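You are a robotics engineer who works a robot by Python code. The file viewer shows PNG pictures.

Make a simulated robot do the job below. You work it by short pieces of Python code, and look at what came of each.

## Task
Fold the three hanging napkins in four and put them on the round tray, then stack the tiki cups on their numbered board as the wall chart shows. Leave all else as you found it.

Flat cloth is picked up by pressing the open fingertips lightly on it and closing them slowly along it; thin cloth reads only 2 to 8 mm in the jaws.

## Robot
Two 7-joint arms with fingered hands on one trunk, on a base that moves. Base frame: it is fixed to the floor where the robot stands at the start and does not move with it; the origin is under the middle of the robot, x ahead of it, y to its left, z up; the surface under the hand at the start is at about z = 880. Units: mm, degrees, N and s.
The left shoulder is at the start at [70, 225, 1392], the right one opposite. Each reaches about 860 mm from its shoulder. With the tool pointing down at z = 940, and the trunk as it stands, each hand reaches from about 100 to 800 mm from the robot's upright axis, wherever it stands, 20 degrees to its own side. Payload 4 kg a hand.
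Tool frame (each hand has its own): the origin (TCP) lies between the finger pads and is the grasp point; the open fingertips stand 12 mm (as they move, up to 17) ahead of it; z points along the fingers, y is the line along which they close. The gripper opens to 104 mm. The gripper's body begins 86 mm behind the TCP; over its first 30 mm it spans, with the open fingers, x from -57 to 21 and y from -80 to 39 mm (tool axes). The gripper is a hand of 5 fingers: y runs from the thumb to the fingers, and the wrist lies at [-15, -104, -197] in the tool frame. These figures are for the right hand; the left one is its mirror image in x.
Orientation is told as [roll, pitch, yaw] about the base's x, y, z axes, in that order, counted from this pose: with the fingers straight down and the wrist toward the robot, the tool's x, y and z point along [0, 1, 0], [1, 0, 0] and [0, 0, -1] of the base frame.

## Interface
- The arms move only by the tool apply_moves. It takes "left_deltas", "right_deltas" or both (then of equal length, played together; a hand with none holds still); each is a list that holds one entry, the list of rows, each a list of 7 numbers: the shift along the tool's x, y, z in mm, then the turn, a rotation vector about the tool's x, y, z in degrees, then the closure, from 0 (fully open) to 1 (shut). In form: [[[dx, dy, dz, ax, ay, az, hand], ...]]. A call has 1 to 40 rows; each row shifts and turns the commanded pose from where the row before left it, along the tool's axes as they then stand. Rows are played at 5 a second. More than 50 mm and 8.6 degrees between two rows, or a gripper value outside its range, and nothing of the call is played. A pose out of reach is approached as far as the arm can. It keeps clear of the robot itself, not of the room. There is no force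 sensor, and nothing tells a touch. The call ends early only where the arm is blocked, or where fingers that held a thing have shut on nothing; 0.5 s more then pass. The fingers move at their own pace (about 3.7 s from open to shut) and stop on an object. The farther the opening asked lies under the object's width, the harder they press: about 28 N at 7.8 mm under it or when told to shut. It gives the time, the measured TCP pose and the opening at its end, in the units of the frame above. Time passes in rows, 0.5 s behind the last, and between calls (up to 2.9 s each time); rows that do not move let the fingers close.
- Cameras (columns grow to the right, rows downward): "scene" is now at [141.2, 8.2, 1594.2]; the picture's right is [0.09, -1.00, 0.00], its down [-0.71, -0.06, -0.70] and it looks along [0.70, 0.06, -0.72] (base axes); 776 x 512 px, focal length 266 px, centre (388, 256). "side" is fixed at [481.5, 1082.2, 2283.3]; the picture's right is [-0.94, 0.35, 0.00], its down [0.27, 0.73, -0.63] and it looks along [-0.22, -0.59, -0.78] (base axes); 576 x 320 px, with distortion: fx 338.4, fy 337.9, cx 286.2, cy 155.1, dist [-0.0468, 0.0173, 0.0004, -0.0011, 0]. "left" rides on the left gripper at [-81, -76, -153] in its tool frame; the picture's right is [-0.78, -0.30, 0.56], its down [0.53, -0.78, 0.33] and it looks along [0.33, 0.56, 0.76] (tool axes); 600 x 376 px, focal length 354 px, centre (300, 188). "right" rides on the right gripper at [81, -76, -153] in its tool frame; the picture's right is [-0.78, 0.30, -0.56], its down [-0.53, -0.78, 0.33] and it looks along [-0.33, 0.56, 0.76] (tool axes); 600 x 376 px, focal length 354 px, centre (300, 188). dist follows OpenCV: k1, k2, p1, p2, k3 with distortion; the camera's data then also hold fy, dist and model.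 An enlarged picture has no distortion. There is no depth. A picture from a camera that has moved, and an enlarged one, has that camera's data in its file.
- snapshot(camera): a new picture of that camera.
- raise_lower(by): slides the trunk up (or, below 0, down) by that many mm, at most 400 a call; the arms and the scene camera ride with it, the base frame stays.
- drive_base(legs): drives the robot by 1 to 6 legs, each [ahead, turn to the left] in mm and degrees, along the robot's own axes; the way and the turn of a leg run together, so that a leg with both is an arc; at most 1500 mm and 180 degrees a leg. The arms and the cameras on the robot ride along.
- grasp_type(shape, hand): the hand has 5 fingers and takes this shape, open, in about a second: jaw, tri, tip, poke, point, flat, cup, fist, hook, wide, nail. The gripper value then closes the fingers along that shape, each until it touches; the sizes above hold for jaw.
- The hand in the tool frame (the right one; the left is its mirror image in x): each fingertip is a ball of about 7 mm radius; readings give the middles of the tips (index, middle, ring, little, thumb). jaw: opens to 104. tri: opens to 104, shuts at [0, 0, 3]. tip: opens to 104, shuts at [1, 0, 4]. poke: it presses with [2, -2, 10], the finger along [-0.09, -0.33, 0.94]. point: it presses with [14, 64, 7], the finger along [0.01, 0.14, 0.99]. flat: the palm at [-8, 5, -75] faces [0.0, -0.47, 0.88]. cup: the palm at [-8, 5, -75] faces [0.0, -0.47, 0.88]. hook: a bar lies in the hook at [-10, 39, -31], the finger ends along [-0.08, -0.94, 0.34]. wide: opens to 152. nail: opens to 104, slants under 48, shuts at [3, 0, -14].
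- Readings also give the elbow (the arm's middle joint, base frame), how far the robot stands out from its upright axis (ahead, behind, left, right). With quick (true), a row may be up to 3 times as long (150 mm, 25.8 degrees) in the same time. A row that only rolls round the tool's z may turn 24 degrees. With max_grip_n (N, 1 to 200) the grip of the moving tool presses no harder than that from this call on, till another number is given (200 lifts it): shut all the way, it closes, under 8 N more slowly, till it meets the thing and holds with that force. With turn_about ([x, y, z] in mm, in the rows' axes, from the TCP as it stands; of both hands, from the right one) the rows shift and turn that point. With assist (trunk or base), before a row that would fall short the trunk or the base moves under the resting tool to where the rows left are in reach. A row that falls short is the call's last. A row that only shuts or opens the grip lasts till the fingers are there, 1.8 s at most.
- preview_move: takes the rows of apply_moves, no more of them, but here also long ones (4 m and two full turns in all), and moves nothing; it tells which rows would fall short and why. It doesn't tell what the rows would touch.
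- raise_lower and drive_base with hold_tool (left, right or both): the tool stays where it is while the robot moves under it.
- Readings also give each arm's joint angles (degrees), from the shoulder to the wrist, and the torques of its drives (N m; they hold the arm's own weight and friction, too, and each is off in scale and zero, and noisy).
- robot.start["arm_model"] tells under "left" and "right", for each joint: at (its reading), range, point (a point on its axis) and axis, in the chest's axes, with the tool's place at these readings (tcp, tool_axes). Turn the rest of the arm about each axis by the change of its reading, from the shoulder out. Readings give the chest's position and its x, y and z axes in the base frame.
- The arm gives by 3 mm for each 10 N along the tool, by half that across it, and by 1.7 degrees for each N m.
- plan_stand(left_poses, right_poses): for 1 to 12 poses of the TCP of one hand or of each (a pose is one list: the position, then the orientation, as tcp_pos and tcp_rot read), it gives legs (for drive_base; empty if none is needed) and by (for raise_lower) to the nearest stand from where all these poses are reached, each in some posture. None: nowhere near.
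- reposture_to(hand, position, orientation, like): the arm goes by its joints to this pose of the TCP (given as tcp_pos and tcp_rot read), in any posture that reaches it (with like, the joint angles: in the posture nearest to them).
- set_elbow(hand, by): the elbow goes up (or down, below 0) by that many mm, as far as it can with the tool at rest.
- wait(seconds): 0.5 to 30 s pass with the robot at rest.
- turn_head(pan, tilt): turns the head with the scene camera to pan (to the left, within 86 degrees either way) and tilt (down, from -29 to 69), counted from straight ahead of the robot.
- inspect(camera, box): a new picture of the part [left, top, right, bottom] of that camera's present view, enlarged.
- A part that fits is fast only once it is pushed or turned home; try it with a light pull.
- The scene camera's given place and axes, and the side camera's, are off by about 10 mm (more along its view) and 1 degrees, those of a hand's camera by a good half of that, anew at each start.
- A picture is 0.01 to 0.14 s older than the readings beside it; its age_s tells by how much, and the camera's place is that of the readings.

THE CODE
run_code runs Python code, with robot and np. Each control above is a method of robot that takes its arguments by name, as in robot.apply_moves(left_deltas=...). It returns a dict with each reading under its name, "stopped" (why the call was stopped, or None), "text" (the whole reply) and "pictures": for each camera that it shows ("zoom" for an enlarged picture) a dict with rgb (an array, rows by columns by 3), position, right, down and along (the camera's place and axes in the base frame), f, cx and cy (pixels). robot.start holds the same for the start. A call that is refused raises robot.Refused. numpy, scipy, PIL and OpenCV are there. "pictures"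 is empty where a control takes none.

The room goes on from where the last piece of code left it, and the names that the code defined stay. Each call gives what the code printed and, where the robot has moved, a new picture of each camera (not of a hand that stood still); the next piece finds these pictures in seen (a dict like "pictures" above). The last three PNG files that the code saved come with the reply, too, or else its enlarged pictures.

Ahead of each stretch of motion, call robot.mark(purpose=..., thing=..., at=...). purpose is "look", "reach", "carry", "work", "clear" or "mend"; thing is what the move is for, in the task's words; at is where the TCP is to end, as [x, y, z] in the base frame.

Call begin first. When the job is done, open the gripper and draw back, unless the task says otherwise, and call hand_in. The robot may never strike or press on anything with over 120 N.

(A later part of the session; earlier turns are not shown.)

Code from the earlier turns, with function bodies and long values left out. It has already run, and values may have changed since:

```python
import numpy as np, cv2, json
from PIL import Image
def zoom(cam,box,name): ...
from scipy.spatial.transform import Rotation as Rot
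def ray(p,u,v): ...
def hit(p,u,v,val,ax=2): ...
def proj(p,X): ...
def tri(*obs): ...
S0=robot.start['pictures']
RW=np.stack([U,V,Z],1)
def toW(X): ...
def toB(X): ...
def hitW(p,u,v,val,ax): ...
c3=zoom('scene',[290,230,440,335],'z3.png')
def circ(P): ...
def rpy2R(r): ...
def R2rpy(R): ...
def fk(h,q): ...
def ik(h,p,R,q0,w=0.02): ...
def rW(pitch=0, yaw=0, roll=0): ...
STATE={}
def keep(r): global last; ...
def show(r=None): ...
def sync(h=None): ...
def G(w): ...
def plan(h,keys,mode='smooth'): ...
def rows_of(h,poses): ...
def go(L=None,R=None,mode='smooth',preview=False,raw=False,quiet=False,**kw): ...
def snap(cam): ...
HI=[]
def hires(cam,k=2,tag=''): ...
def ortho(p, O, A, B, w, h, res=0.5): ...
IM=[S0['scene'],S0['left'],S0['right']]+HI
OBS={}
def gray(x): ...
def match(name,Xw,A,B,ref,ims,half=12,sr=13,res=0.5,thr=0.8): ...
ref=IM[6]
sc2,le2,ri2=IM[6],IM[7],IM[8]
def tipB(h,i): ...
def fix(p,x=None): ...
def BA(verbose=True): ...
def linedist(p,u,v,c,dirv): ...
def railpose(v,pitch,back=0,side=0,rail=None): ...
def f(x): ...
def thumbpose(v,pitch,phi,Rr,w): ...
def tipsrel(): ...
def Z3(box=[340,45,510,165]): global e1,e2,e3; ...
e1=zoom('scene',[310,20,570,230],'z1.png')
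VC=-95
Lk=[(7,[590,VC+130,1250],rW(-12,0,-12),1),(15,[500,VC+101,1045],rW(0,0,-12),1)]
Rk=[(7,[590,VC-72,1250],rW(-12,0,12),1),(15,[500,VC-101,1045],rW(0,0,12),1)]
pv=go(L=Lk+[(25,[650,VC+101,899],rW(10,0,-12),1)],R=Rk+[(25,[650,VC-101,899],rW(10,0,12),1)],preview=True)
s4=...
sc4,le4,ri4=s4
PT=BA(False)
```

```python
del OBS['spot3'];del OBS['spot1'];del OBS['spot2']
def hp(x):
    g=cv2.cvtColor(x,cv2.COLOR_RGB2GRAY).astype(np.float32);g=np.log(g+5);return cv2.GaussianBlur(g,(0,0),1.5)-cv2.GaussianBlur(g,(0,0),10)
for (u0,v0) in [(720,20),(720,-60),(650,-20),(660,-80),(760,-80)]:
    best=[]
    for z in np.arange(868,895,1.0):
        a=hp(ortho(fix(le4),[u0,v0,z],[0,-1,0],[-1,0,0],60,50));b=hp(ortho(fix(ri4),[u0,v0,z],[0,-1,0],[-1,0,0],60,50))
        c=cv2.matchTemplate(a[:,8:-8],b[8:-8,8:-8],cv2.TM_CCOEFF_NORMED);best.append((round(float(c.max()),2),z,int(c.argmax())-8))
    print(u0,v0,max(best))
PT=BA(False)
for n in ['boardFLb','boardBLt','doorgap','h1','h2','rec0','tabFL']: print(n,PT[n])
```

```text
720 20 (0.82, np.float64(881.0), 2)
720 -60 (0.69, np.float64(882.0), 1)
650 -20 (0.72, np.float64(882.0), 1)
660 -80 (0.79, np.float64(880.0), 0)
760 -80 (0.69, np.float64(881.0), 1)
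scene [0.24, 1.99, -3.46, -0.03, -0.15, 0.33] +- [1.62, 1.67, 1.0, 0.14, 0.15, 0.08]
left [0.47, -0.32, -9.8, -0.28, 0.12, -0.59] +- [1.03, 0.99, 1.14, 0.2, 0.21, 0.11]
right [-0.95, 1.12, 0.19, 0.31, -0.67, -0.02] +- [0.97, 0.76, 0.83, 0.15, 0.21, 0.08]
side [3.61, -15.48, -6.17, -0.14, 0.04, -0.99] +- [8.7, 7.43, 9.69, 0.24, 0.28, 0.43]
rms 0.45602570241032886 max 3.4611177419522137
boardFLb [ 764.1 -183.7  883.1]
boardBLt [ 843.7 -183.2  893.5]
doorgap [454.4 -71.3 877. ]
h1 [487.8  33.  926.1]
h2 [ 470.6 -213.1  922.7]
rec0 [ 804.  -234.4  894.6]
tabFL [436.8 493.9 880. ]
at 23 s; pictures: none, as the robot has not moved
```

```python
def both(keys,vc,hs,roll=12):
    L=[(n,[u,vc+hs,z],rW(p,0,-roll),g) for n,u,z,p,g in keys];R=[(n,[u,vc-hs,z],rW(p,0,roll),g) for n,u,z,p,g in keys];return L,R
L,R=both([(2,507,1018,0,1),(6,553,968,3,1),(10,612,917,8,1),(14,652,898,10,1)],VC,101)
robot.mark(purpose='work',thing='green napkin',at=toB(R[-1][1]).tolist())
r=go(L=L,R=R)
Z3([370,280,560,400])
```

```text
left err [ 1.9 -1.5  1.8] [-0.2 -0.4 -0.2]
right err [-0.8  1.7  0.5] [ 0.3 -0.1  0. ]
t 26.8 stopped None
left W [653.9   4.5 899.8] rpyW [-12.2   9.6  -0.2] w 2.6 q [ 58.  16. -93.  73.  37. -50.  80.] tips [[-6.3, 9.6, 4.6], [11.5, 6.1, 3.9], [-0.2, -4.1, 0.7]]
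right W [ 651.2 -194.3  898.5] rpyW [12.3  9.9  0.1] w 0.0 q [  40.   41.  -66.   81. -136.   47. -132.] tips [[6.2, 3.6, 4.4], [-11.2, 3.5, 4.4], [-1.3, -7.7, 3.0]]
chest W [  90.3    7.6 1392.2] hdg 0.019999999999999574
at 27 s; pictures: scene, right, left, side, z1.png, z2.png, z3.png
```

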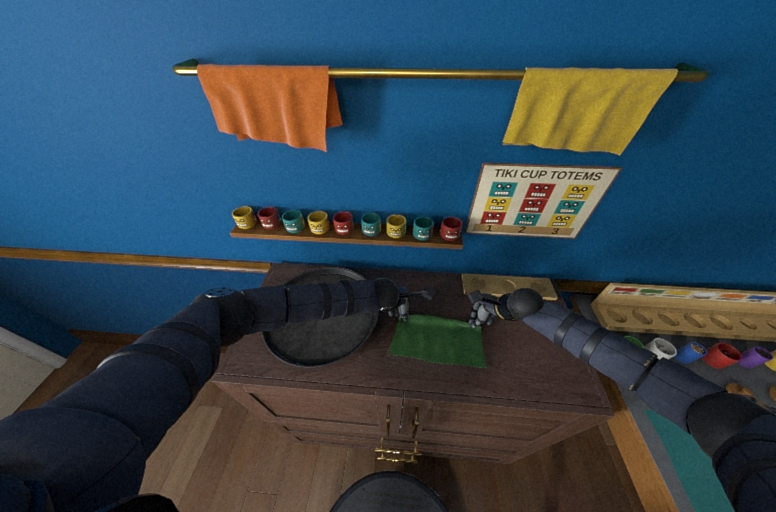

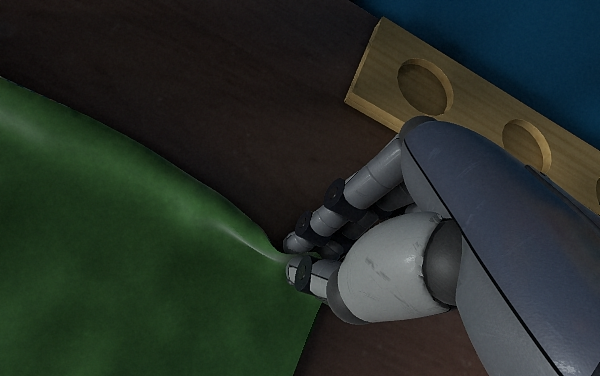

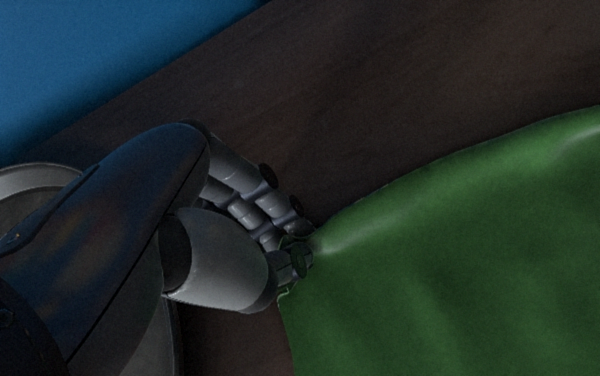

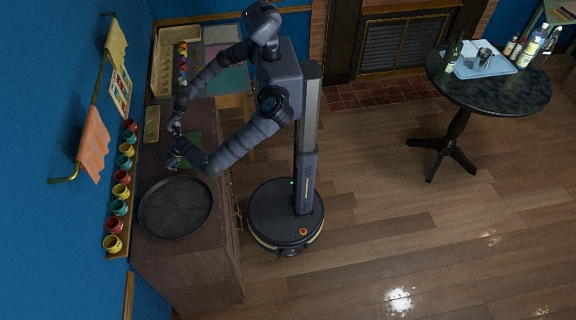

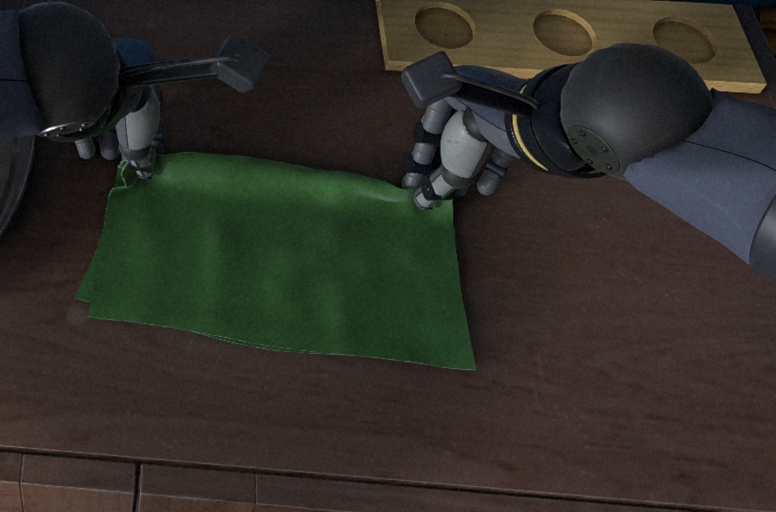

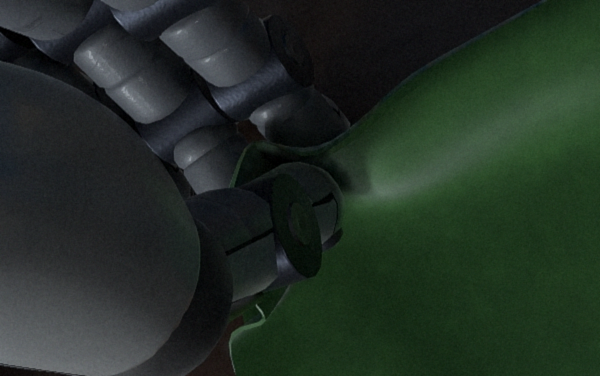

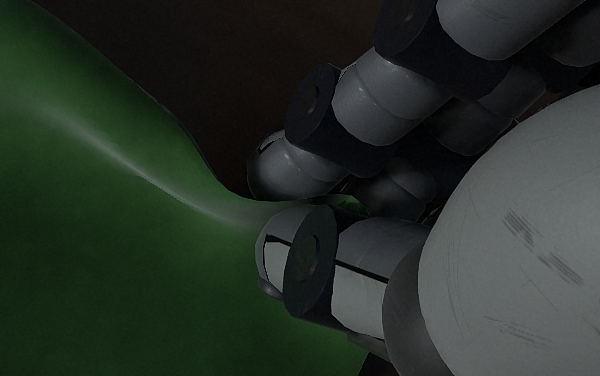

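```python
for n,q in [('topL',(88,317)),('botL',(75,299)),('topR',(476,370)),('hem mid',(280,350)),('foldL',(119,165)),('foldR',(452,200)),('fold mid',(290,168))]:
    print(n,hitW(fix(e1),*q,884 if 'fold' not in n else 895,2))
vm=-94
Lk=[(3,[663,6,901],None,G(34)),(5,[668,8,935],rW(8,-6,-10),G(42)),(11,[590,-15,975],rW(3,-52,-3),G(42)),(16,[562,vm,935],rW(0,-90,0),G(42))]
Rk=[(3,[663,-196,900],None,G(34)),(5,[668,-198,935],rW(8,6,10),G(42)),(11,[680,-165,975],rW(3,52,3),G(42)),(16,[660,vm,935],rW(0,90,0),G(42))]
pv=go(L=Lk,R=Rk,preview=True)
```

```text
topL [541.5  37.2 884. ]
botL [553.2  47.  884. ]
topR [ 527.7 -215.5  884. ]
hem mid [530.  -89.9 884. ]
foldL [652.5  23.1 895. ]
foldR [ 643.9 -215.3  895. ]
fold mid [ 660.4 -101.6  895. ]
rows 16 {'left': (np.float64(24.4), np.float64(9.4)), 'right': (np.float64(22.0), np.float64(9.4))}
right hand would fall short: row 10, 11, 12, 13, 14, 15, 16 (row 10: joint 7 at its end (1 is at the shoulder); short by 8.0 mm and 8.0 degrees; another posture of the arm reaches the last pose; with assist the robot looks for a place from which the rows are in reach)
left fingertips at the last pose, as now bent (base frame): [[533.0, -196.0, 932.0], [550.0, -196.0, 933.0], [565.0, -206.0, 937.0], [581.0, -199.0, 948.0], [541.0, -184.0, 935.0]]
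right fingertips at the last pose, as now bent (base frame): [[630.0, -196.0, 932.0], [647.0, -200.0, 932.0], [663.0, -200.0, 936.0], [677.0, -207.0, 948.0], [635.0, -209.0, 933.0]]
at 27 s; pictures: scene, side
```

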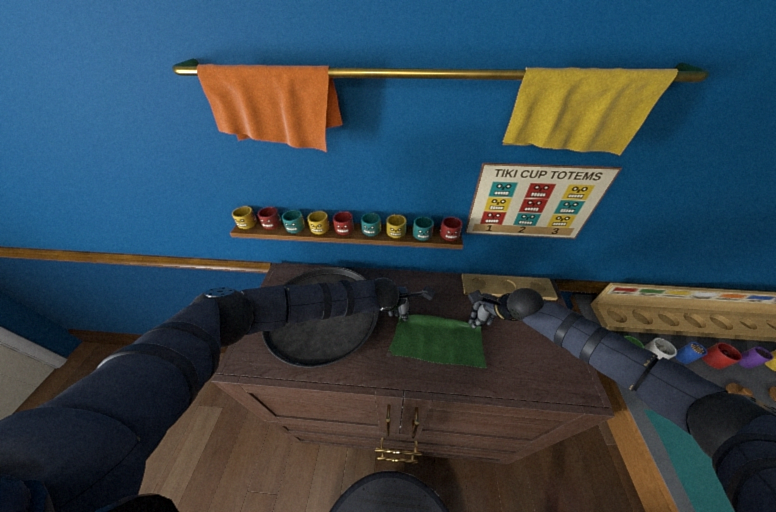

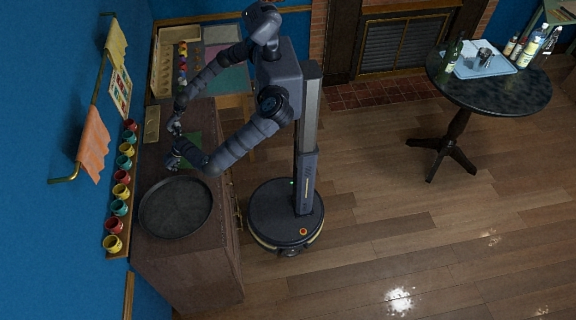

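```python
def chestW():
    c,Rc=STATE['chest'];return toW(c),RW.T@Rc
def ikW(h,p,R,q0,chest=None,w=0.02):
    c,Rc=chest or chestW();return ik(h,Rc.T@(np.array(p)-c),Rc.T@R,np.array(q0,float),w)
def fkW(h,q,chest=None):
    c,Rc=chest or chestW();p,R,pts=fk(h,q);return c+Rc@p,Rc@R,[c+Rc@x for x in pts]
qa,e=ikW('right',[660,-215,1000],rW(0,15,8),STATE['right']['q']);print(qa,e)
qb,e=ikW('right',[660,vm-30,1000],rW(0,85,0),[58,30,-85,80,37,-50,0]);print(qb,e)
print(ikW('right',[660,vm,890],rW(0,90,0),qb))
print(ikW('left',[550,vm,890],rW(0,-90,0),STATE['left']['q']))
for t in np.linspace(0,1,9):
    p,R,pts=fkW('right',qa+(qb-qa)*t);print(round(t,2),p,'cam',p+R@[81,-76,-153],'wrist',pts[5],'elbow',pts[3])
```

```text
[  46.2   51.6  -64.9   95.4 -129.    45.6 -146.7] 0.0046396836987951775
[ 52.1  32.1 -59.5  71.7  89.6 -66.4 -60.7] 0.020910156154817155
(array([ 48. ,  19.2, -60.9,  49.1,  90.3, -61.7, -79.8]), np.float64(0.011028757246952356))
(array([ 50.6,   9. , -85.9,  67.8,  78.2, -42.7, -40.7]), np.float64(0.046508876724114676))
0.0 [ 660. -215. 1000.] cam [ 571.4 -177.8 1162.8] wrist [ 570.1 -283.  1193.2] elbow [ 324.1 -464.9 1246.7]
0.12 [ 668.8 -121.9 1057.1] cam [ 609.8 -177.1 1228. ] wrist [ 583.6 -277.6 1193.2] elbow [ 333.6 -455.4 1242. ]
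0.25 [ 709.7  -85.9 1141.6] cam [ 659.2 -218.9 1266.1] wrist [ 596.7 -271.9 1193.4] elbow [ 343.  -445.5 1237.8]
0.38 [ 771.9 -112.3 1203.2] cam [ 699.1 -278.8 1255.3] wrist [ 609.4 -265.8 1193.7] elbow [ 352.2 -435.2 1234.1]
0.5 [ 828.4 -174.5 1205.4] cam [ 710.8 -322.5 1201.5] wrist [ 621.7 -259.3 1194.2] elbow [ 361.2 -424.5 1230.9]
0.62 [ 850.7 -228.8 1146.6] cam [ 688.9 -326.1 1135.7] wrist [ 633.5 -252.4 1194.9] elbow [ 369.9 -413.4 1228.2]
0.75 [ 823.2 -238.9 1060.7] cam [ 644.3 -289.5 1095.5] wrist [ 644.8 -245.1 1195.6] elbow [ 378.4 -401.9 1226. ]
0.88 [ 751.6 -196.1  998.6] cam [ 598.8 -235.1 1102.8] wrist [ 655.6 -237.4 1196.4] elbow [ 386.6 -390.2 1224.3]
1.0 [ 660. -124. 1000.] cam [ 572.7 -192.6 1153. ] wrist [ 665.9 -229.3 1197.3] elbow [ 394.4 -378.1 1223.1]
at 27 s; pictures: none, as the robot has not moved
```

```python
qa,e=ikW('right',[590,-270,1010],rW(0,10,6),STATE['right']['q']);print(qa,e)
qb,e=ikW('right',[570,-200,1010],rW(0,70,0),[50,45,-65,90,70,-60,-30]);print(qb,e)
for t in np.linspace(0,1,9):
    p,R,pts=fkW('right',qa+(qb-qa)*t);print(round(t,2),p,'cam',p+R@[81,-76,-153],'wrist',pts[5])
Lk=[(3,[663,6,901],None,G(34)),(5,[666,8,935],rW(8,-6,-10),G(42)),(12,[590,40,985],rW(2,-52,-3),G(42))]
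Rk=[(3,[663,-196,900],None,G(34)),(5,[666,-198,935],rW(8,2,10),G(42)),(12,[590,-270,1010],rW(0,10,6),G(42))]
robot.mark(purpose='clear',thing='green napkin',at=toB(Rk[-1][1]).tolist())
r=go(L=Lk,R=Rk)
e1=zoom('scene',[370,280,520,400],'z1.png');e1['cam']='scene'
Image.fromarray(hires('left',2,'s5')['rgb']).save('z2.png');Image.fromarray(hires('right',2,'s5')['rgb']).save('z3.png')
```

```text
[  38.7   66.5  -63.3  110.8 -136.7   44.3 -134.5] 0.004885320742272805
[ 41.7  56.4 -59.4 100.9  86.4 -52.8 -39.9] 0.006010037288993062
0.0 [ 590. -270. 1010.] cam [ 504.  -219.6 1170.6] wrist [ 493.4 -323.2 1204.6]
0.12 [ 580.4 -179.1 1051.3] cam [ 536.4 -220.8 1230.4] wrist [ 500.5 -321.  1204.6]
0.25 [ 605.  -133.6 1125.6] cam [ 580.6 -261.4 1262.8] wrist [ 507.5 -318.7 1204.8]
0.38 [ 656.6 -144.4 1187.9] cam [ 614.9 -318.5 1248.7] wrist [ 514.5 -316.4 1205. ]
0.5 [ 710.7 -194.7 1202.1] cam [ 620.1 -360.6 1195.9] wrist [ 521.4 -313.9 1205.3]
0.62 [ 738.4 -249.5 1160.1] cam [ 591.5 -365.8 1134.6] wrist [ 528.3 -311.4 1205.7]
0.75 [ 720.6 -274.5 1085.9] cam [ 541.6 -333.7 1099.7] wrist [ 535.1 -308.8 1206.1]
0.88 [ 657.9 -254.2 1022.6] cam [ 493.4 -284.2 1110.9] wrist [ 541.8 -306.1 1206.6]
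1.0 [ 570. -200. 1010.] cam [ 467.9 -243.7 1163. ] wrist [ 548.5 -303.3 1207.2]
left err [ 2.1 -0.8  0.8] [-0.1 -0.3 -0. ]
right err [-0.6  1.2  0.4] [ 0.1  0.1 -0.2]
t 29.8 stopped None
left W [592.1  39.2 985.8] rpyW [ -2.8   1.7 -52. ] w 41.3 q [  74.   33. -106.   97.   58.  -34.   29.] tips [[-6.0, 27.9, 4.1], [11.4, 28.3, 4.6], [-0.6, -29.7, 2.9]]
right W [ 589.4 -268.8 1010.4] rpyW [6.1 0.1 9.8] w 40.0 q [  39.   67.  -63.  111. -137.   44. -134.] tips [[5.4, 27.8, 4.1], [-10.6, 27.9, 3.6], [0.6, -29.1, 3.4]]
chest W [  90.9    7.8 1391.8] hdg 0.019999999999999574
at 30 s; pictures: scene, right, left, side, z1.png, z2.png, z3.png
```

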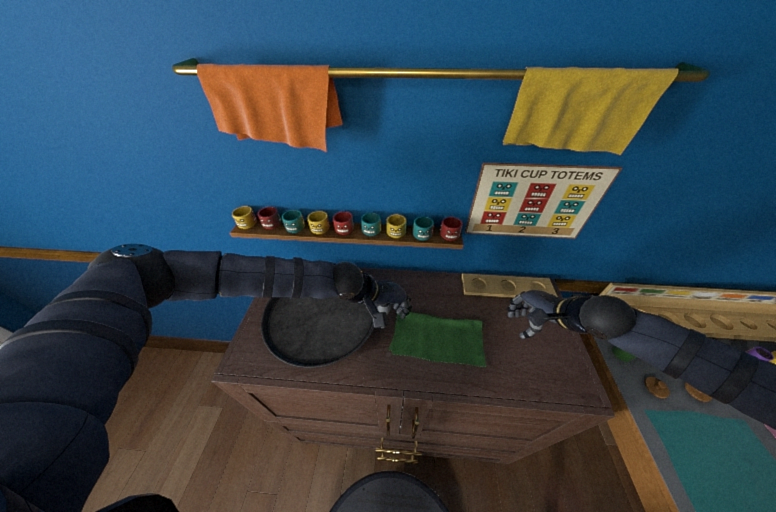

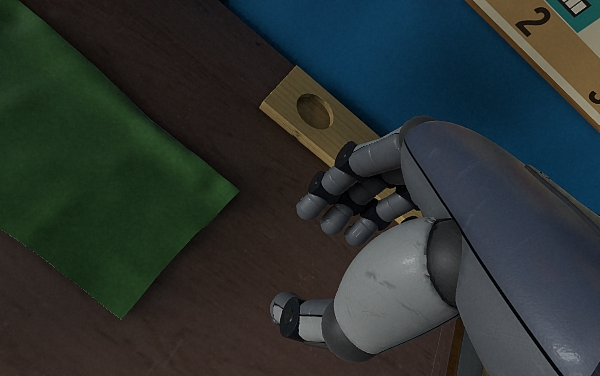

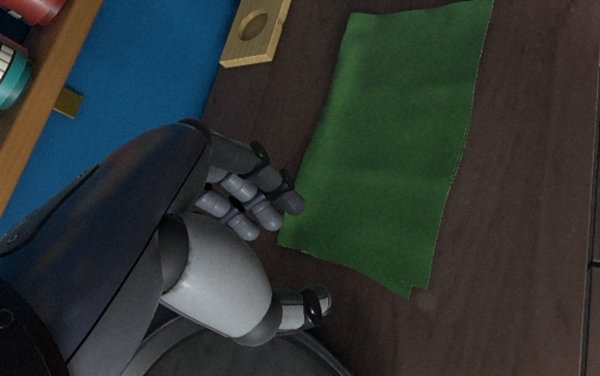

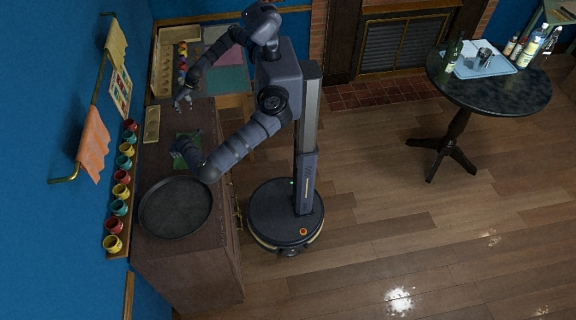

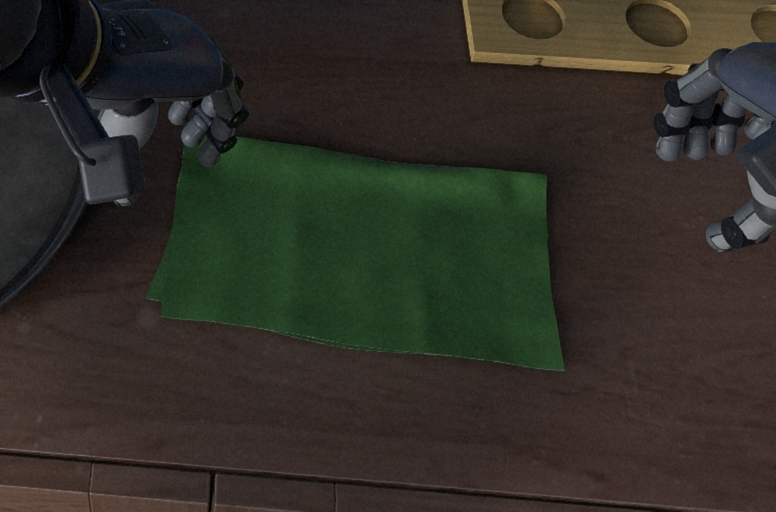

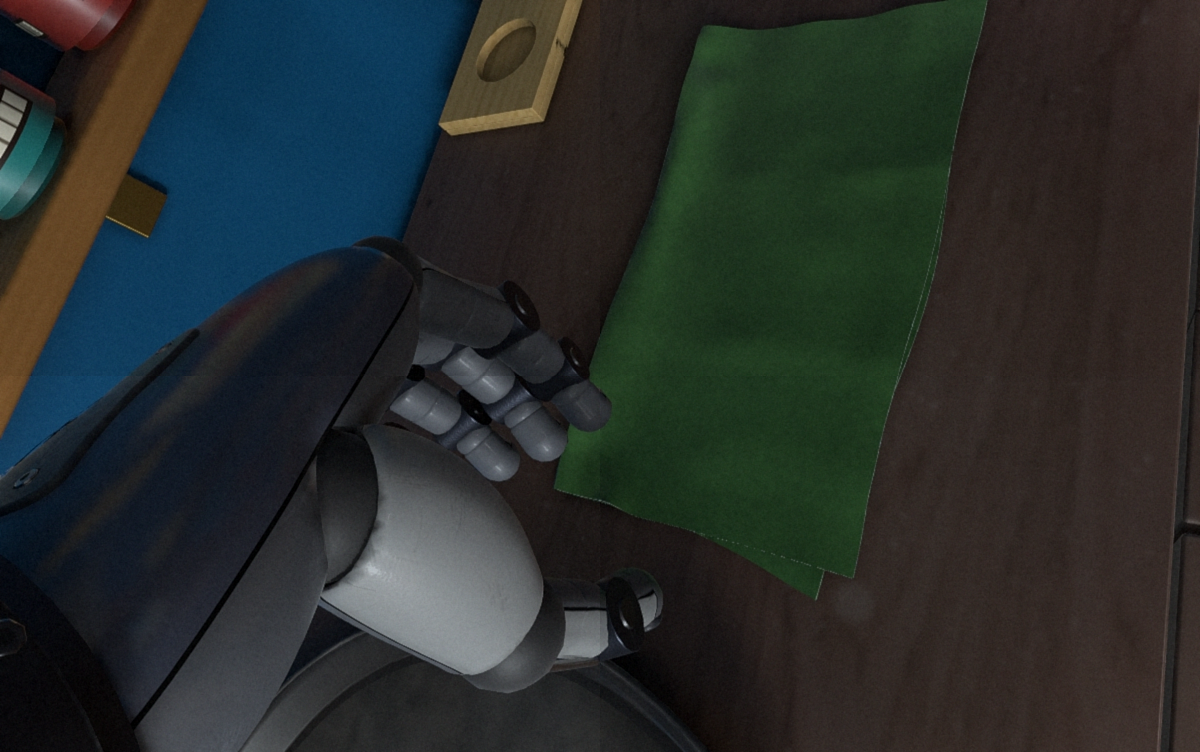

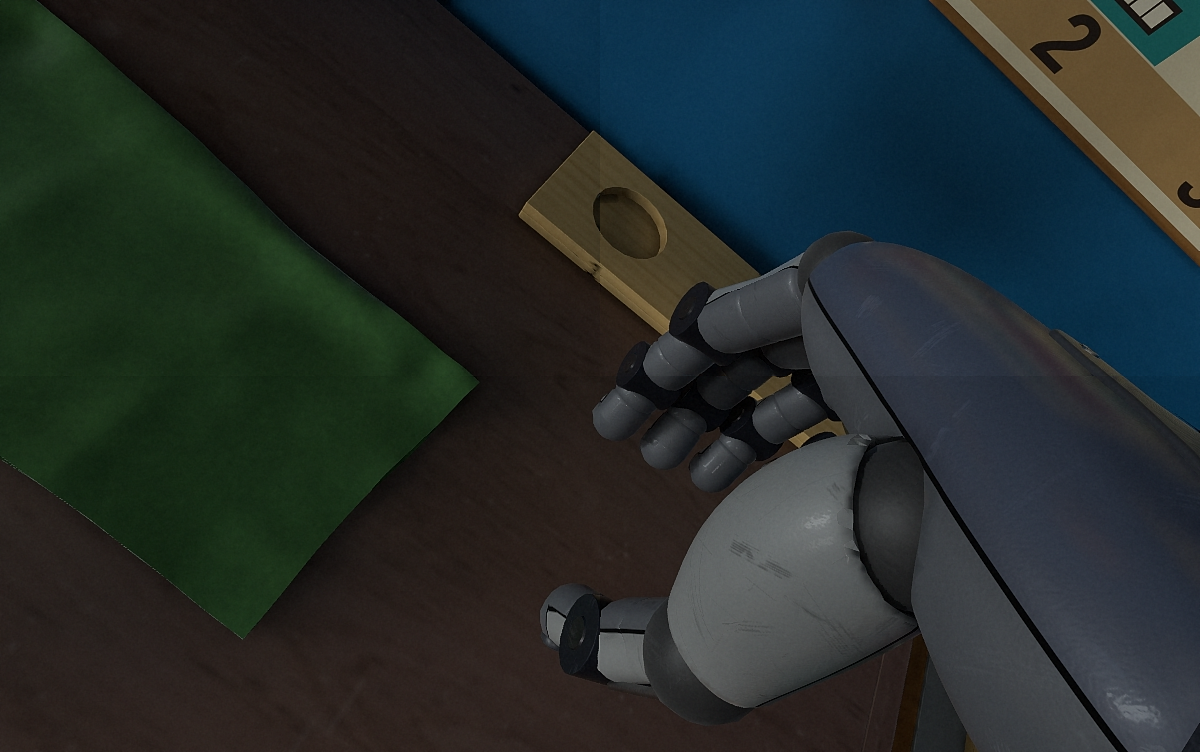

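```python
le5,ri5=HI[-2],HI[-1]
def T(*o):
    X,e=tri(*[(fix(p),u,v) for p,u,v in o]);return toW(X),e
print('topL',T((le5,853,577),(e1,161,317)))
print('botL',T((le5,817,600),(e1,147,298)))
print('topR',T((ri5,244,639),(e1,565,371)))
print('foldR',T((ri5,479,381),(e1,546,175),(le5,703,25)))
print('foldL',hitW(fix(le5),555,487,886,2))
def topview(p,u0,v0,du,dv,z,name,res=0.4,gain=1.6,marks=()):
    o=ortho(fix(p),[u0,v0,z],[0,-1,0],[-1,0,0],dv,du,res);o=np.clip(o.astype(float)*gain,0,255).astype(np.uint8).copy()
    for u in range(int(np.ceil((u0-du)/20)*20),int(u0)+1,20):
        y=int((u0-u)/res);cv2.line(o,(0,y),(12,y),(255,255,0),1);cv2.putText(o,str(u),(14,y+4),0,0.4,(255,255,0),1)
    for v in range(int(np.ceil((v0-dv)/20)*20),int(v0)+1,20):
        x=int((v0-v)/res);cv2.line(o,(x,0),(x,12),(255,255,0),1);cv2.putText(o,str(v),(x-14,26),0,0.4,(255,255,0),1)
        for u in range(int(np.ceil((u0-du)/20)*20),int(u0)+1,20): cv2.circle(o,(x,int((u0-u)/res)),1,(255,255,255),-1)
    for m in marks: cv2.circle(o,(int((v0-m[1])/res),int((u0-m[0])/res)),4,(255,0,255),1)
    if name: Image.fromarray(o).save(name)
    return o
topview(le5,700,80,200,330,886,'z1.png')
robot.mark(purpose='reach',thing='green napkin',at=toB([570,-200,1010]).tolist())
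r=keep(robot.reposture_to(hand='right',position=toB([570,-200,1010]).tolist(),orientation=R2rpy(RW@rW(0,70,0)).tolist(),like=qb.tolist()))
show()
```

```text
topL (array([545.4,  37.1, 879.2]), [0.2, 0.2])
botL (array([555.5,  47.6, 882.7]), [0.8, 0.8])
topR (array([ 530.1, -215. ,  884.8]), [0.2, 0.2])
foldR (array([ 665.1, -223.1,  889.6]), [0.2, 0.3, 0.2])
foldL [679.3  29.6 886. ]
t 35.4 stopped None
left W [592.  39. 986.] rpyW [ -2.8   1.7 -52. ] w 41.3 q [  74.   32. -106.   97.   58.  -35.   29.] tips [[-6.0, 27.9, 4.1], [11.4, 28.3, 4.6], [-0.6, -29.7, 2.9]]
right W [ 570.1 -199.6 1010.2] rpyW [-0.2  0.  69.9] w 40.0 q [ 41.  56. -58. 101.  86. -53. -40.] tips [[5.4, 27.8, 4.1], [-10.6, 27.9, 3.6], [0.6, -29.1, 3.4]]
chest W [  90.7    7.7 1391.3] hdg 0.019999999999999574
at 35 s; pictures: scene, right, side, z1.png
```

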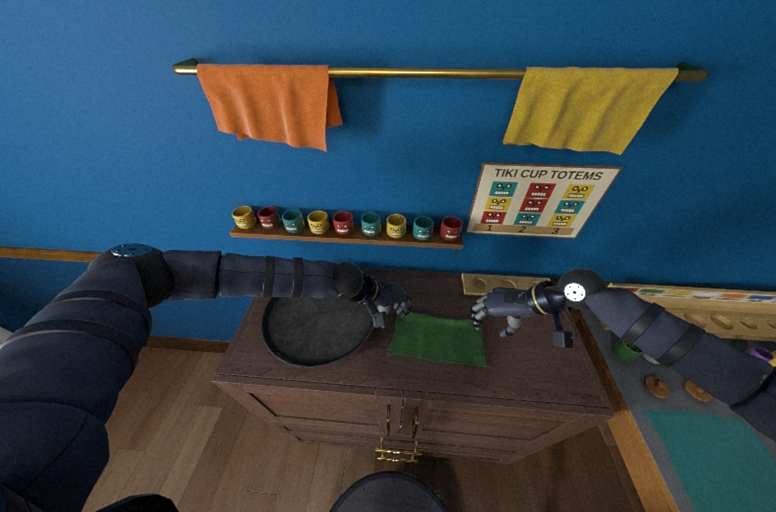

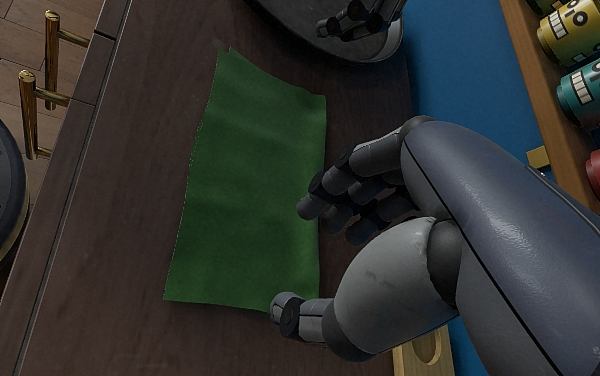

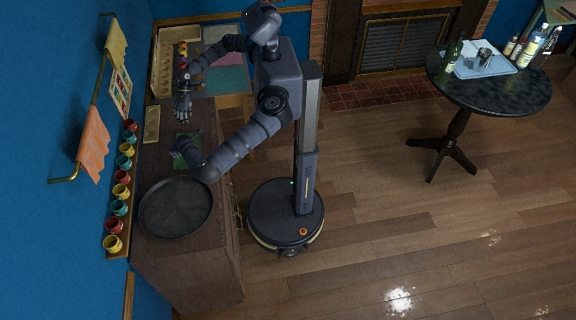

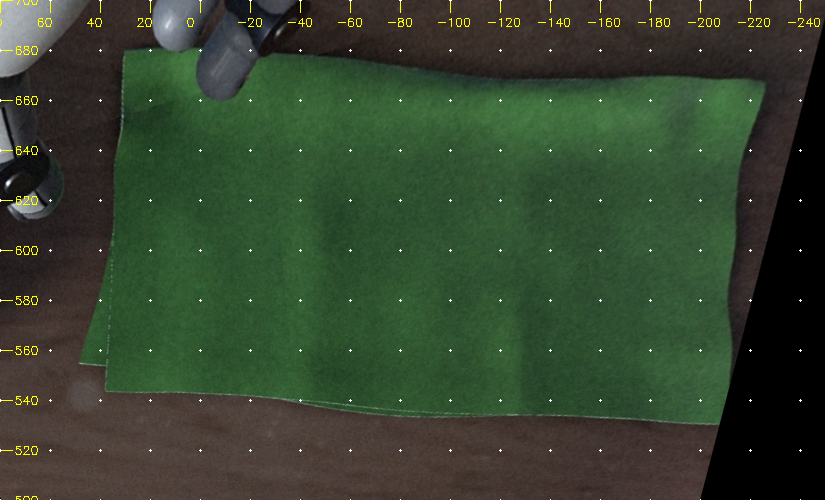

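```python
sync()
t1=zoom('scene',[250,255,390,375],'z1.png');t1['cam']='scene'
t2=zoom('side',[130,165,225,245],'z2.png');t2['cam']='side'
le1=IM[4]
Image.fromarray(le1['rgb']).save('z3.png')
for zz in (900,905,910):
    print(zz,'rim',circ([hitW(fix(c3),*q,zz,2) for q in [(114,290),(400,69),(629,255),(350,473),(190,425),(550,405),(200,130),(550,115)]])[:2],
      circ([hitW(fix(le1),*q,zz,2) for q in [(618,490),(830,253),(1042,440),(830,673)]])[:2])
for zz in (883,886):
    print('floor',circ([hitW(fix(c3),*q,zz,2) for q in [(143,290),(390,100),(606,260),(220,145),(540,145),(560,375)]])[:2])
```

```text
900 rim (array([658.9, 261.2]), np.float64(175.19292929125845)) (array([657.1, 259.5]), np.float64(174.32971948378326))
905 rim (array([655.1, 259.6]), np.float64(173.93308045572917)) (array([655.1, 258.6]), np.float64(172.76467591158533))
910 rim (array([651.4, 257.9]), np.float64(172.6732316201977)) (array([653. , 257.7]), np.float64(171.1996323393892))
floor (array([659.4, 262.8]), np.float64(160.25144857958162))
floor (array([657.2, 261.8]), np.float64(159.57650997939297))
at 35 s; pictures: z1.png, z2.png, z3.png
```

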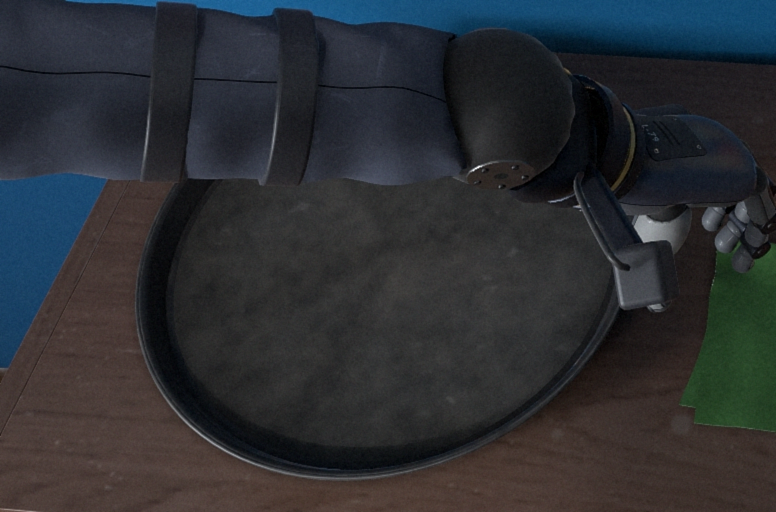

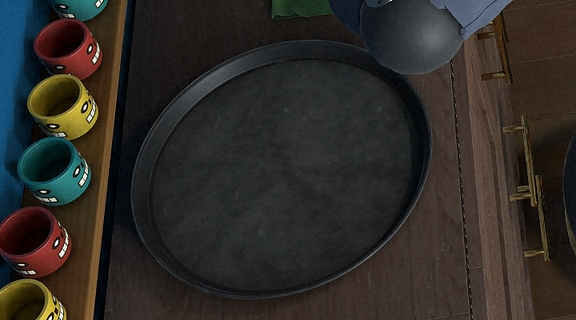

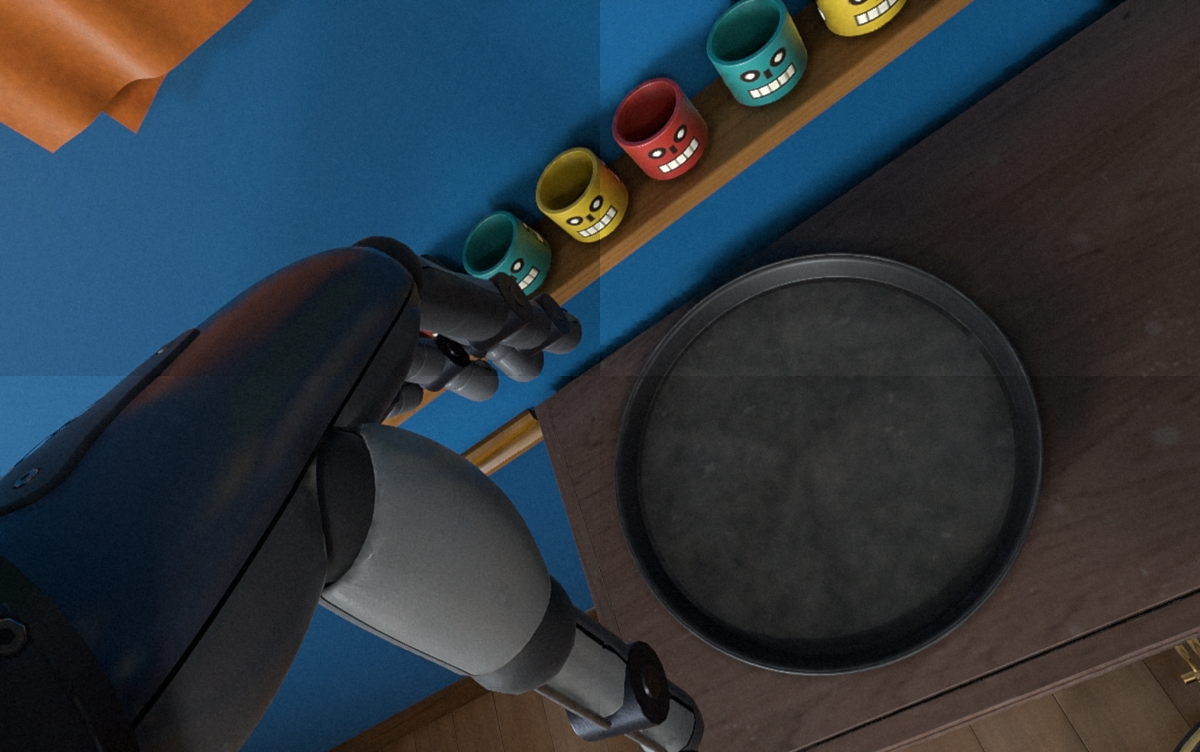

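```python
print('shelf corner',T((IM[5],408,292),(sc2,926,498),(S0['right'],299,167)))
TC=np.array([655,259,0.])
def Rz(a): return Rot.from_euler('z',a,degrees=True).as_matrix()
def opp(c,psi,z,far,lean=0,hs=48,leanN=None):
    # opposing hands on a crease through c, pointing along heading psi
    d=Rz(psi)@[1,0,0];out={}
    for h in ('left','right'):
        s=1 if h==far else -1
        p=np.array([c[0],c[1],z])+s*hs*d
        ln=lean if (h==far or leanN is None) else leanN
        out[h]=(p,Rz(psi)@Rot.from_euler('y',-ln,degrees=True).as_matrix()@rW(0,90 if h=='right' else -90,0))
    return out
QO={'left':[50,20,-85,70,78,-45,-40],'right':[50,20,-65,60,90,-60,-70]}
def reachinfo(poses,bu,bv,beta,zc):
    ch=(np.array([bu,bv,zc]),Rz(beta));o=[]
    for h,(p,R) in poses.items():
        q,e=ikW(h,p,R,QO[h],ch,w=0.005);o.append((h[0],round(e),int(q[3]),int(q[1])))
    return o
for far in ('right','left'):
  for beta,psi in [(20,0),(20,20),(30,20),(30,30)]:
    for zc in (1392,1250):
      res=[]
      for (a,b,z) in [(22,126,1025),(22,0,902),(22,-126,1025),(-75,-63,1025),(-75,63,905)]:
        c=TC+Rz(psi)@[a,b,0]
        res+=[x[1] if x[1] else -x[2] for x in reachinfo(opp(c,psi,z,far,18),91,8,beta,zc)]
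      print(far,beta,psi,zc,res)
```

```text
shelf corner (array([ 798.2, -148.9, 1055.9]), [0.9, 1.7, 1.2])
right 20 0 1392 [-54, 18, -50, -27, -74, -78, -99, -91, -74, -46]
right 20 0 1250 [-65, -12, -72, -58, -83, -86, -107, -100, -92, -69]
right 20 20 1392 [-82, 16, -63, 17, -71, -50, -100, -80, -90, -47]
right 20 20 1250 [-91, -15, -83, -41, -79, -61, -109, -89, -108, -70]
right 30 20 1392 [-71, -34, -48, -31, -56, -65, -91, -91, -81, -63]
right 30 20 1250 [-79, -49, -71, -60, -66, -74, -99, -99, -99, -82]
right 30 30 1392 [-82, -35, -54, 2, -52, -49, -89, -84, -86, -62]
right 30 30 1250 [-91, -50, -75, -52, -63, -60, -97, -92, -104, -82]
left 20 0 1392 [20, -46, 28, -62, -33, -100, -74, -107, -43, -67]
left 20 0 1250 [5, -58, -28, -82, -48, -108, -82, -116, -67, -86]
left 20 20 1392 [-49, -56, 5, -56, -29, -82, -77, -103, -66, -75]
left 20 20 1250 [-60, -66, -50, -77, -45, -91, -86, -112, -85, -94]
left 30 20 1392 [-22, -71, 33, -69, 22, -93, -64, -112, -52, -85]
left 30 20 1250 [-42, -80, -23, -88, 6, -101, -74, -120, -73, -103]
left 30 30 1392 [-50, -74, 20, -65, 24, -82, -65, -106, -62, -87]
left 30 30 1250 [-61, -82, -38, -84, 7, -90, -74, -115, -81, -104]
at 35 s; pictures: none, as the robot has not moved
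```

```python
robot.mark(purpose='reach',thing='green napkin',at=toB([648,-95,915]).tolist())
r=keep(robot.raise_lower(by=-65));show();sync()
PN=np.array([552,-85.5]);PF=np.array([648,-95.])
cc=(PN+PF)/2;psi=np.degrees(np.arctan2(*(PF-PN)[::-1]));hs=np.linalg.norm(PF-PN)/2;print(cc,psi,hs)
o=opp(cc,psi,912,'right',3,hs)
Lk=[(4,[562,-15,928],rW(0,-78,0),G(42)),(9,o['left'][0],o['left'][1],G(42))]
Rk=[(4,[632,-160,940],rW(0,79,0),G(42)),(9,o['right'][0],o['right'][1],G(42))]
pv=go(L=Lk,R=Rk,preview=True)
```

```text
t 36.8 stopped None
left W [592.   39.3 922.2] rpyW [ -2.8   1.7 -51.9] w 41.3 q [  74.   32. -106.   97.   58.  -34.   29.] tips [[-6.0, 27.9, 4.1], [11.4, 28.3, 4.6], [-0.6, -29.7, 2.9]]
right W [ 569.2 -200.3  945.4] rpyW [-0.4  0.  69.9] w 40.0 q [ 40.  56. -58. 101.  85. -53. -40.] tips [[5.4, 27.8, 4.1], [-10.6, 27.9, 3.6], [0.6, -29.1, 3.4]]
chest W [  90.1    7.7 1327.5] hdg 0.019999999999999574
[600.  -90.2] -5.651494881497646 48.234453453936844
rows 9 {'left': (np.float64(18.1), np.float64(7.7)), 'right': (np.float64(22.1), np.float64(2.7))}
every row is in reach
left fingertips at the last pose, as now bent (base frame): [[516.0, -202.0, 907.0], [533.0, -207.0, 908.0], [549.0, -212.0, 913.0], [562.0, -217.0, 925.0], [537.0, -149.0, 908.0]]
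right fingertips at the last pose, as now bent (base frame): [[625.0, -173.0, 907.0], [642.0, -177.0, 908.0], [657.0, -181.0, 913.0], [672.0, -183.0, 925.0], [616.0, -229.0, 908.0]]
at 37 s; pictures: scene, right, left, side
```

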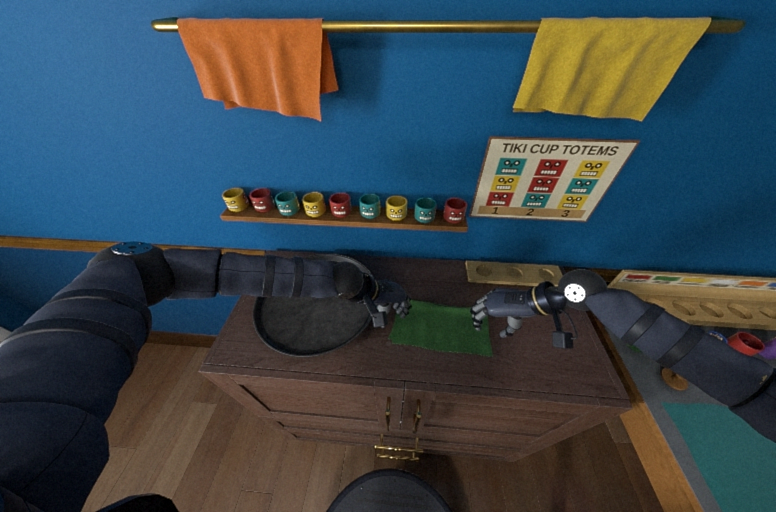

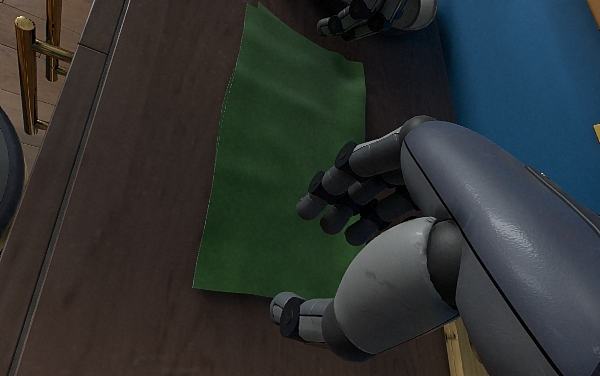

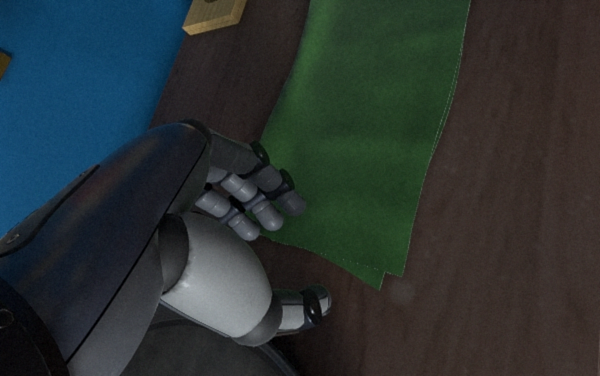

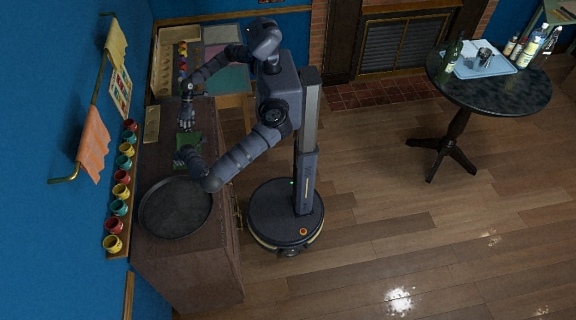

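```python
r=go(L=Lk,R=Rk)
Z3([370,270,520,380])
```

```text
left err [-0.  -0.7 -0.2] [0.  0.1 0.1]
right err [ 0.7  0.9 -1. ] [0.2 0.6 0.1]
t 39.0 stopped None
left W [552.  -86.2 911.8] rpyW [  2.9   0.  -95.6] w 41.3 q [  74.   13. -107.   82.   95.  -33.  -35.] tips [[-6.0, 27.9, 4.1], [11.4, 28.3, 4.6], [-0.6, -29.7, 2.9]]
right W [648.7 -94.1 911. ] rpyW [-2.4 -0.1 84.4] w 40.0 q [ 49.  31. -61.  75.  85. -61. -57.] tips [[5.4, 27.8, 4.1], [-10.6, 27.9, 3.6], [0.6, -29.1, 3.4]]
chest W [  90.6    7.7 1327. ] hdg 0.019999999999999574
at 39 s; pictures: scene, right, left, side, z1.png, z2.png, z3.png
```

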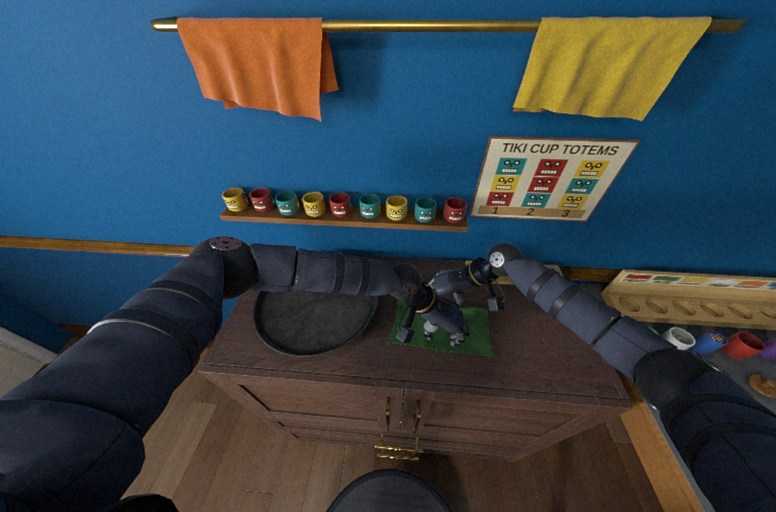

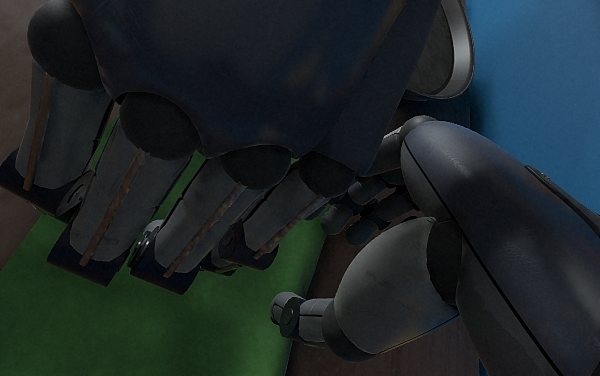

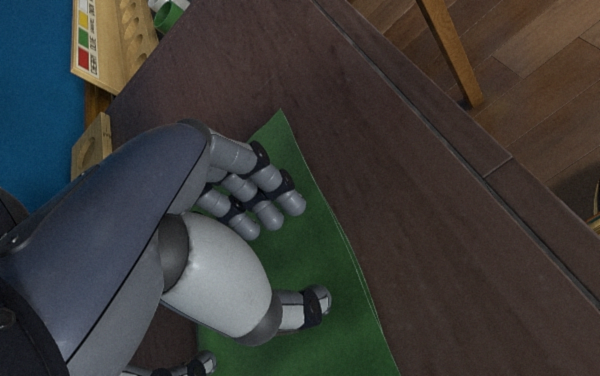

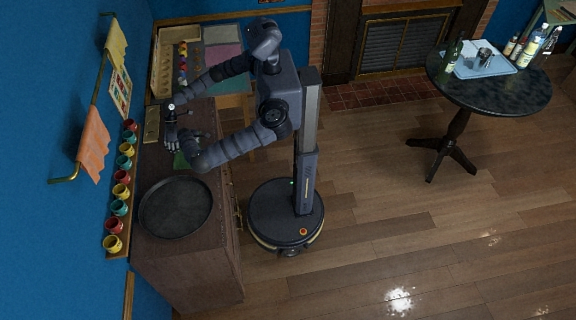

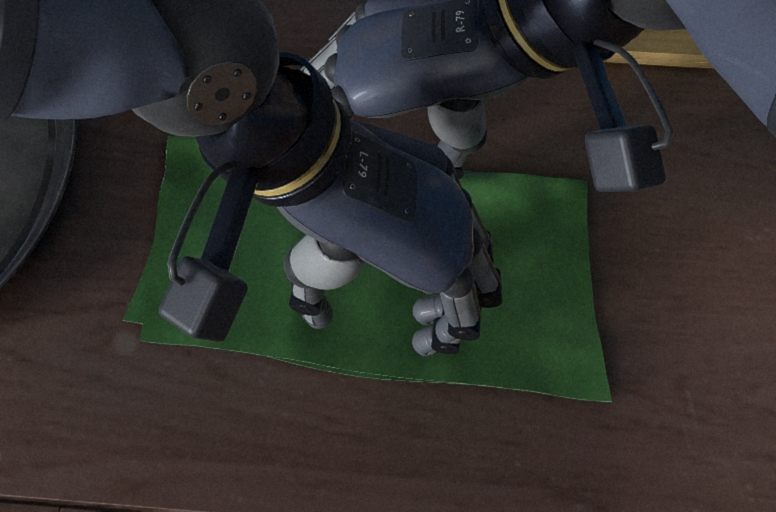

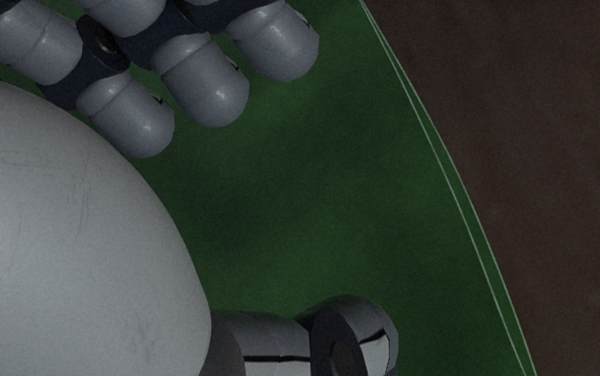

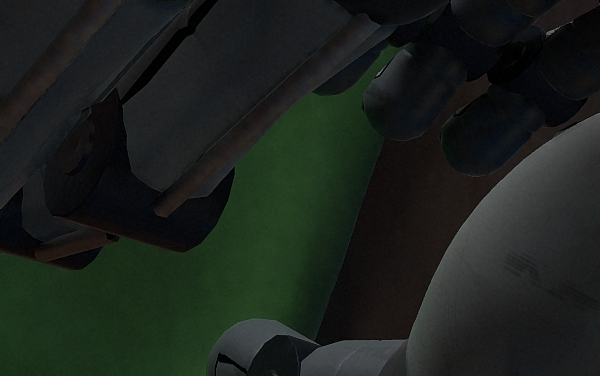

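```python
o=opp(cc,psi,888.5,'right',3,hs)
robot.mark(purpose='reach',thing='green napkin',at=toB(o['right'][0]).tolist())
def K2(h): return [(2,o[h][0]+[0,0,6],None,G(42)),(4,o[h][0],None,G(42)),(5,None,None,G(42)),(14,None,None,1),(16,None,None,1)]
r=go(L=K2('left'),R=K2('right'),mode='lin',max_grip_n=12)
Z3([370,270,520,380])
```

```text
left err [-1.  -1.9  3.4] [-0.4  0.   0.3]
right err [0.3 2.9 3.1] [0.5 0.3 0.1]
t 43.5 stopped None
left W [551.  -87.4 891.9] rpyW [  3.   -0.4 -95.4] w 13.8 q [  72.   12. -108.   79.   96.  -32.  -37.] tips [[-6.0, 13.3, 3.3], [11.7, 13.4, 3.4], [-1.1, -1.5, -1.2]]
right W [648.3 -92.1 891.6] rpyW [-2.6 -0.5 84.4] w 9.6 q [ 48.  29. -61.  72.  85. -59. -60.] tips [[5.6, 10.7, 3.2], [-10.7, 12.1, 2.5], [1.6, -4.1, 1.1]]
chest W [  89.1    8.1 1327.7] hdg 0.019999999999999574
at 44 s; pictures: scene, right, left, side, z1.png, z2.png, z3.png
```

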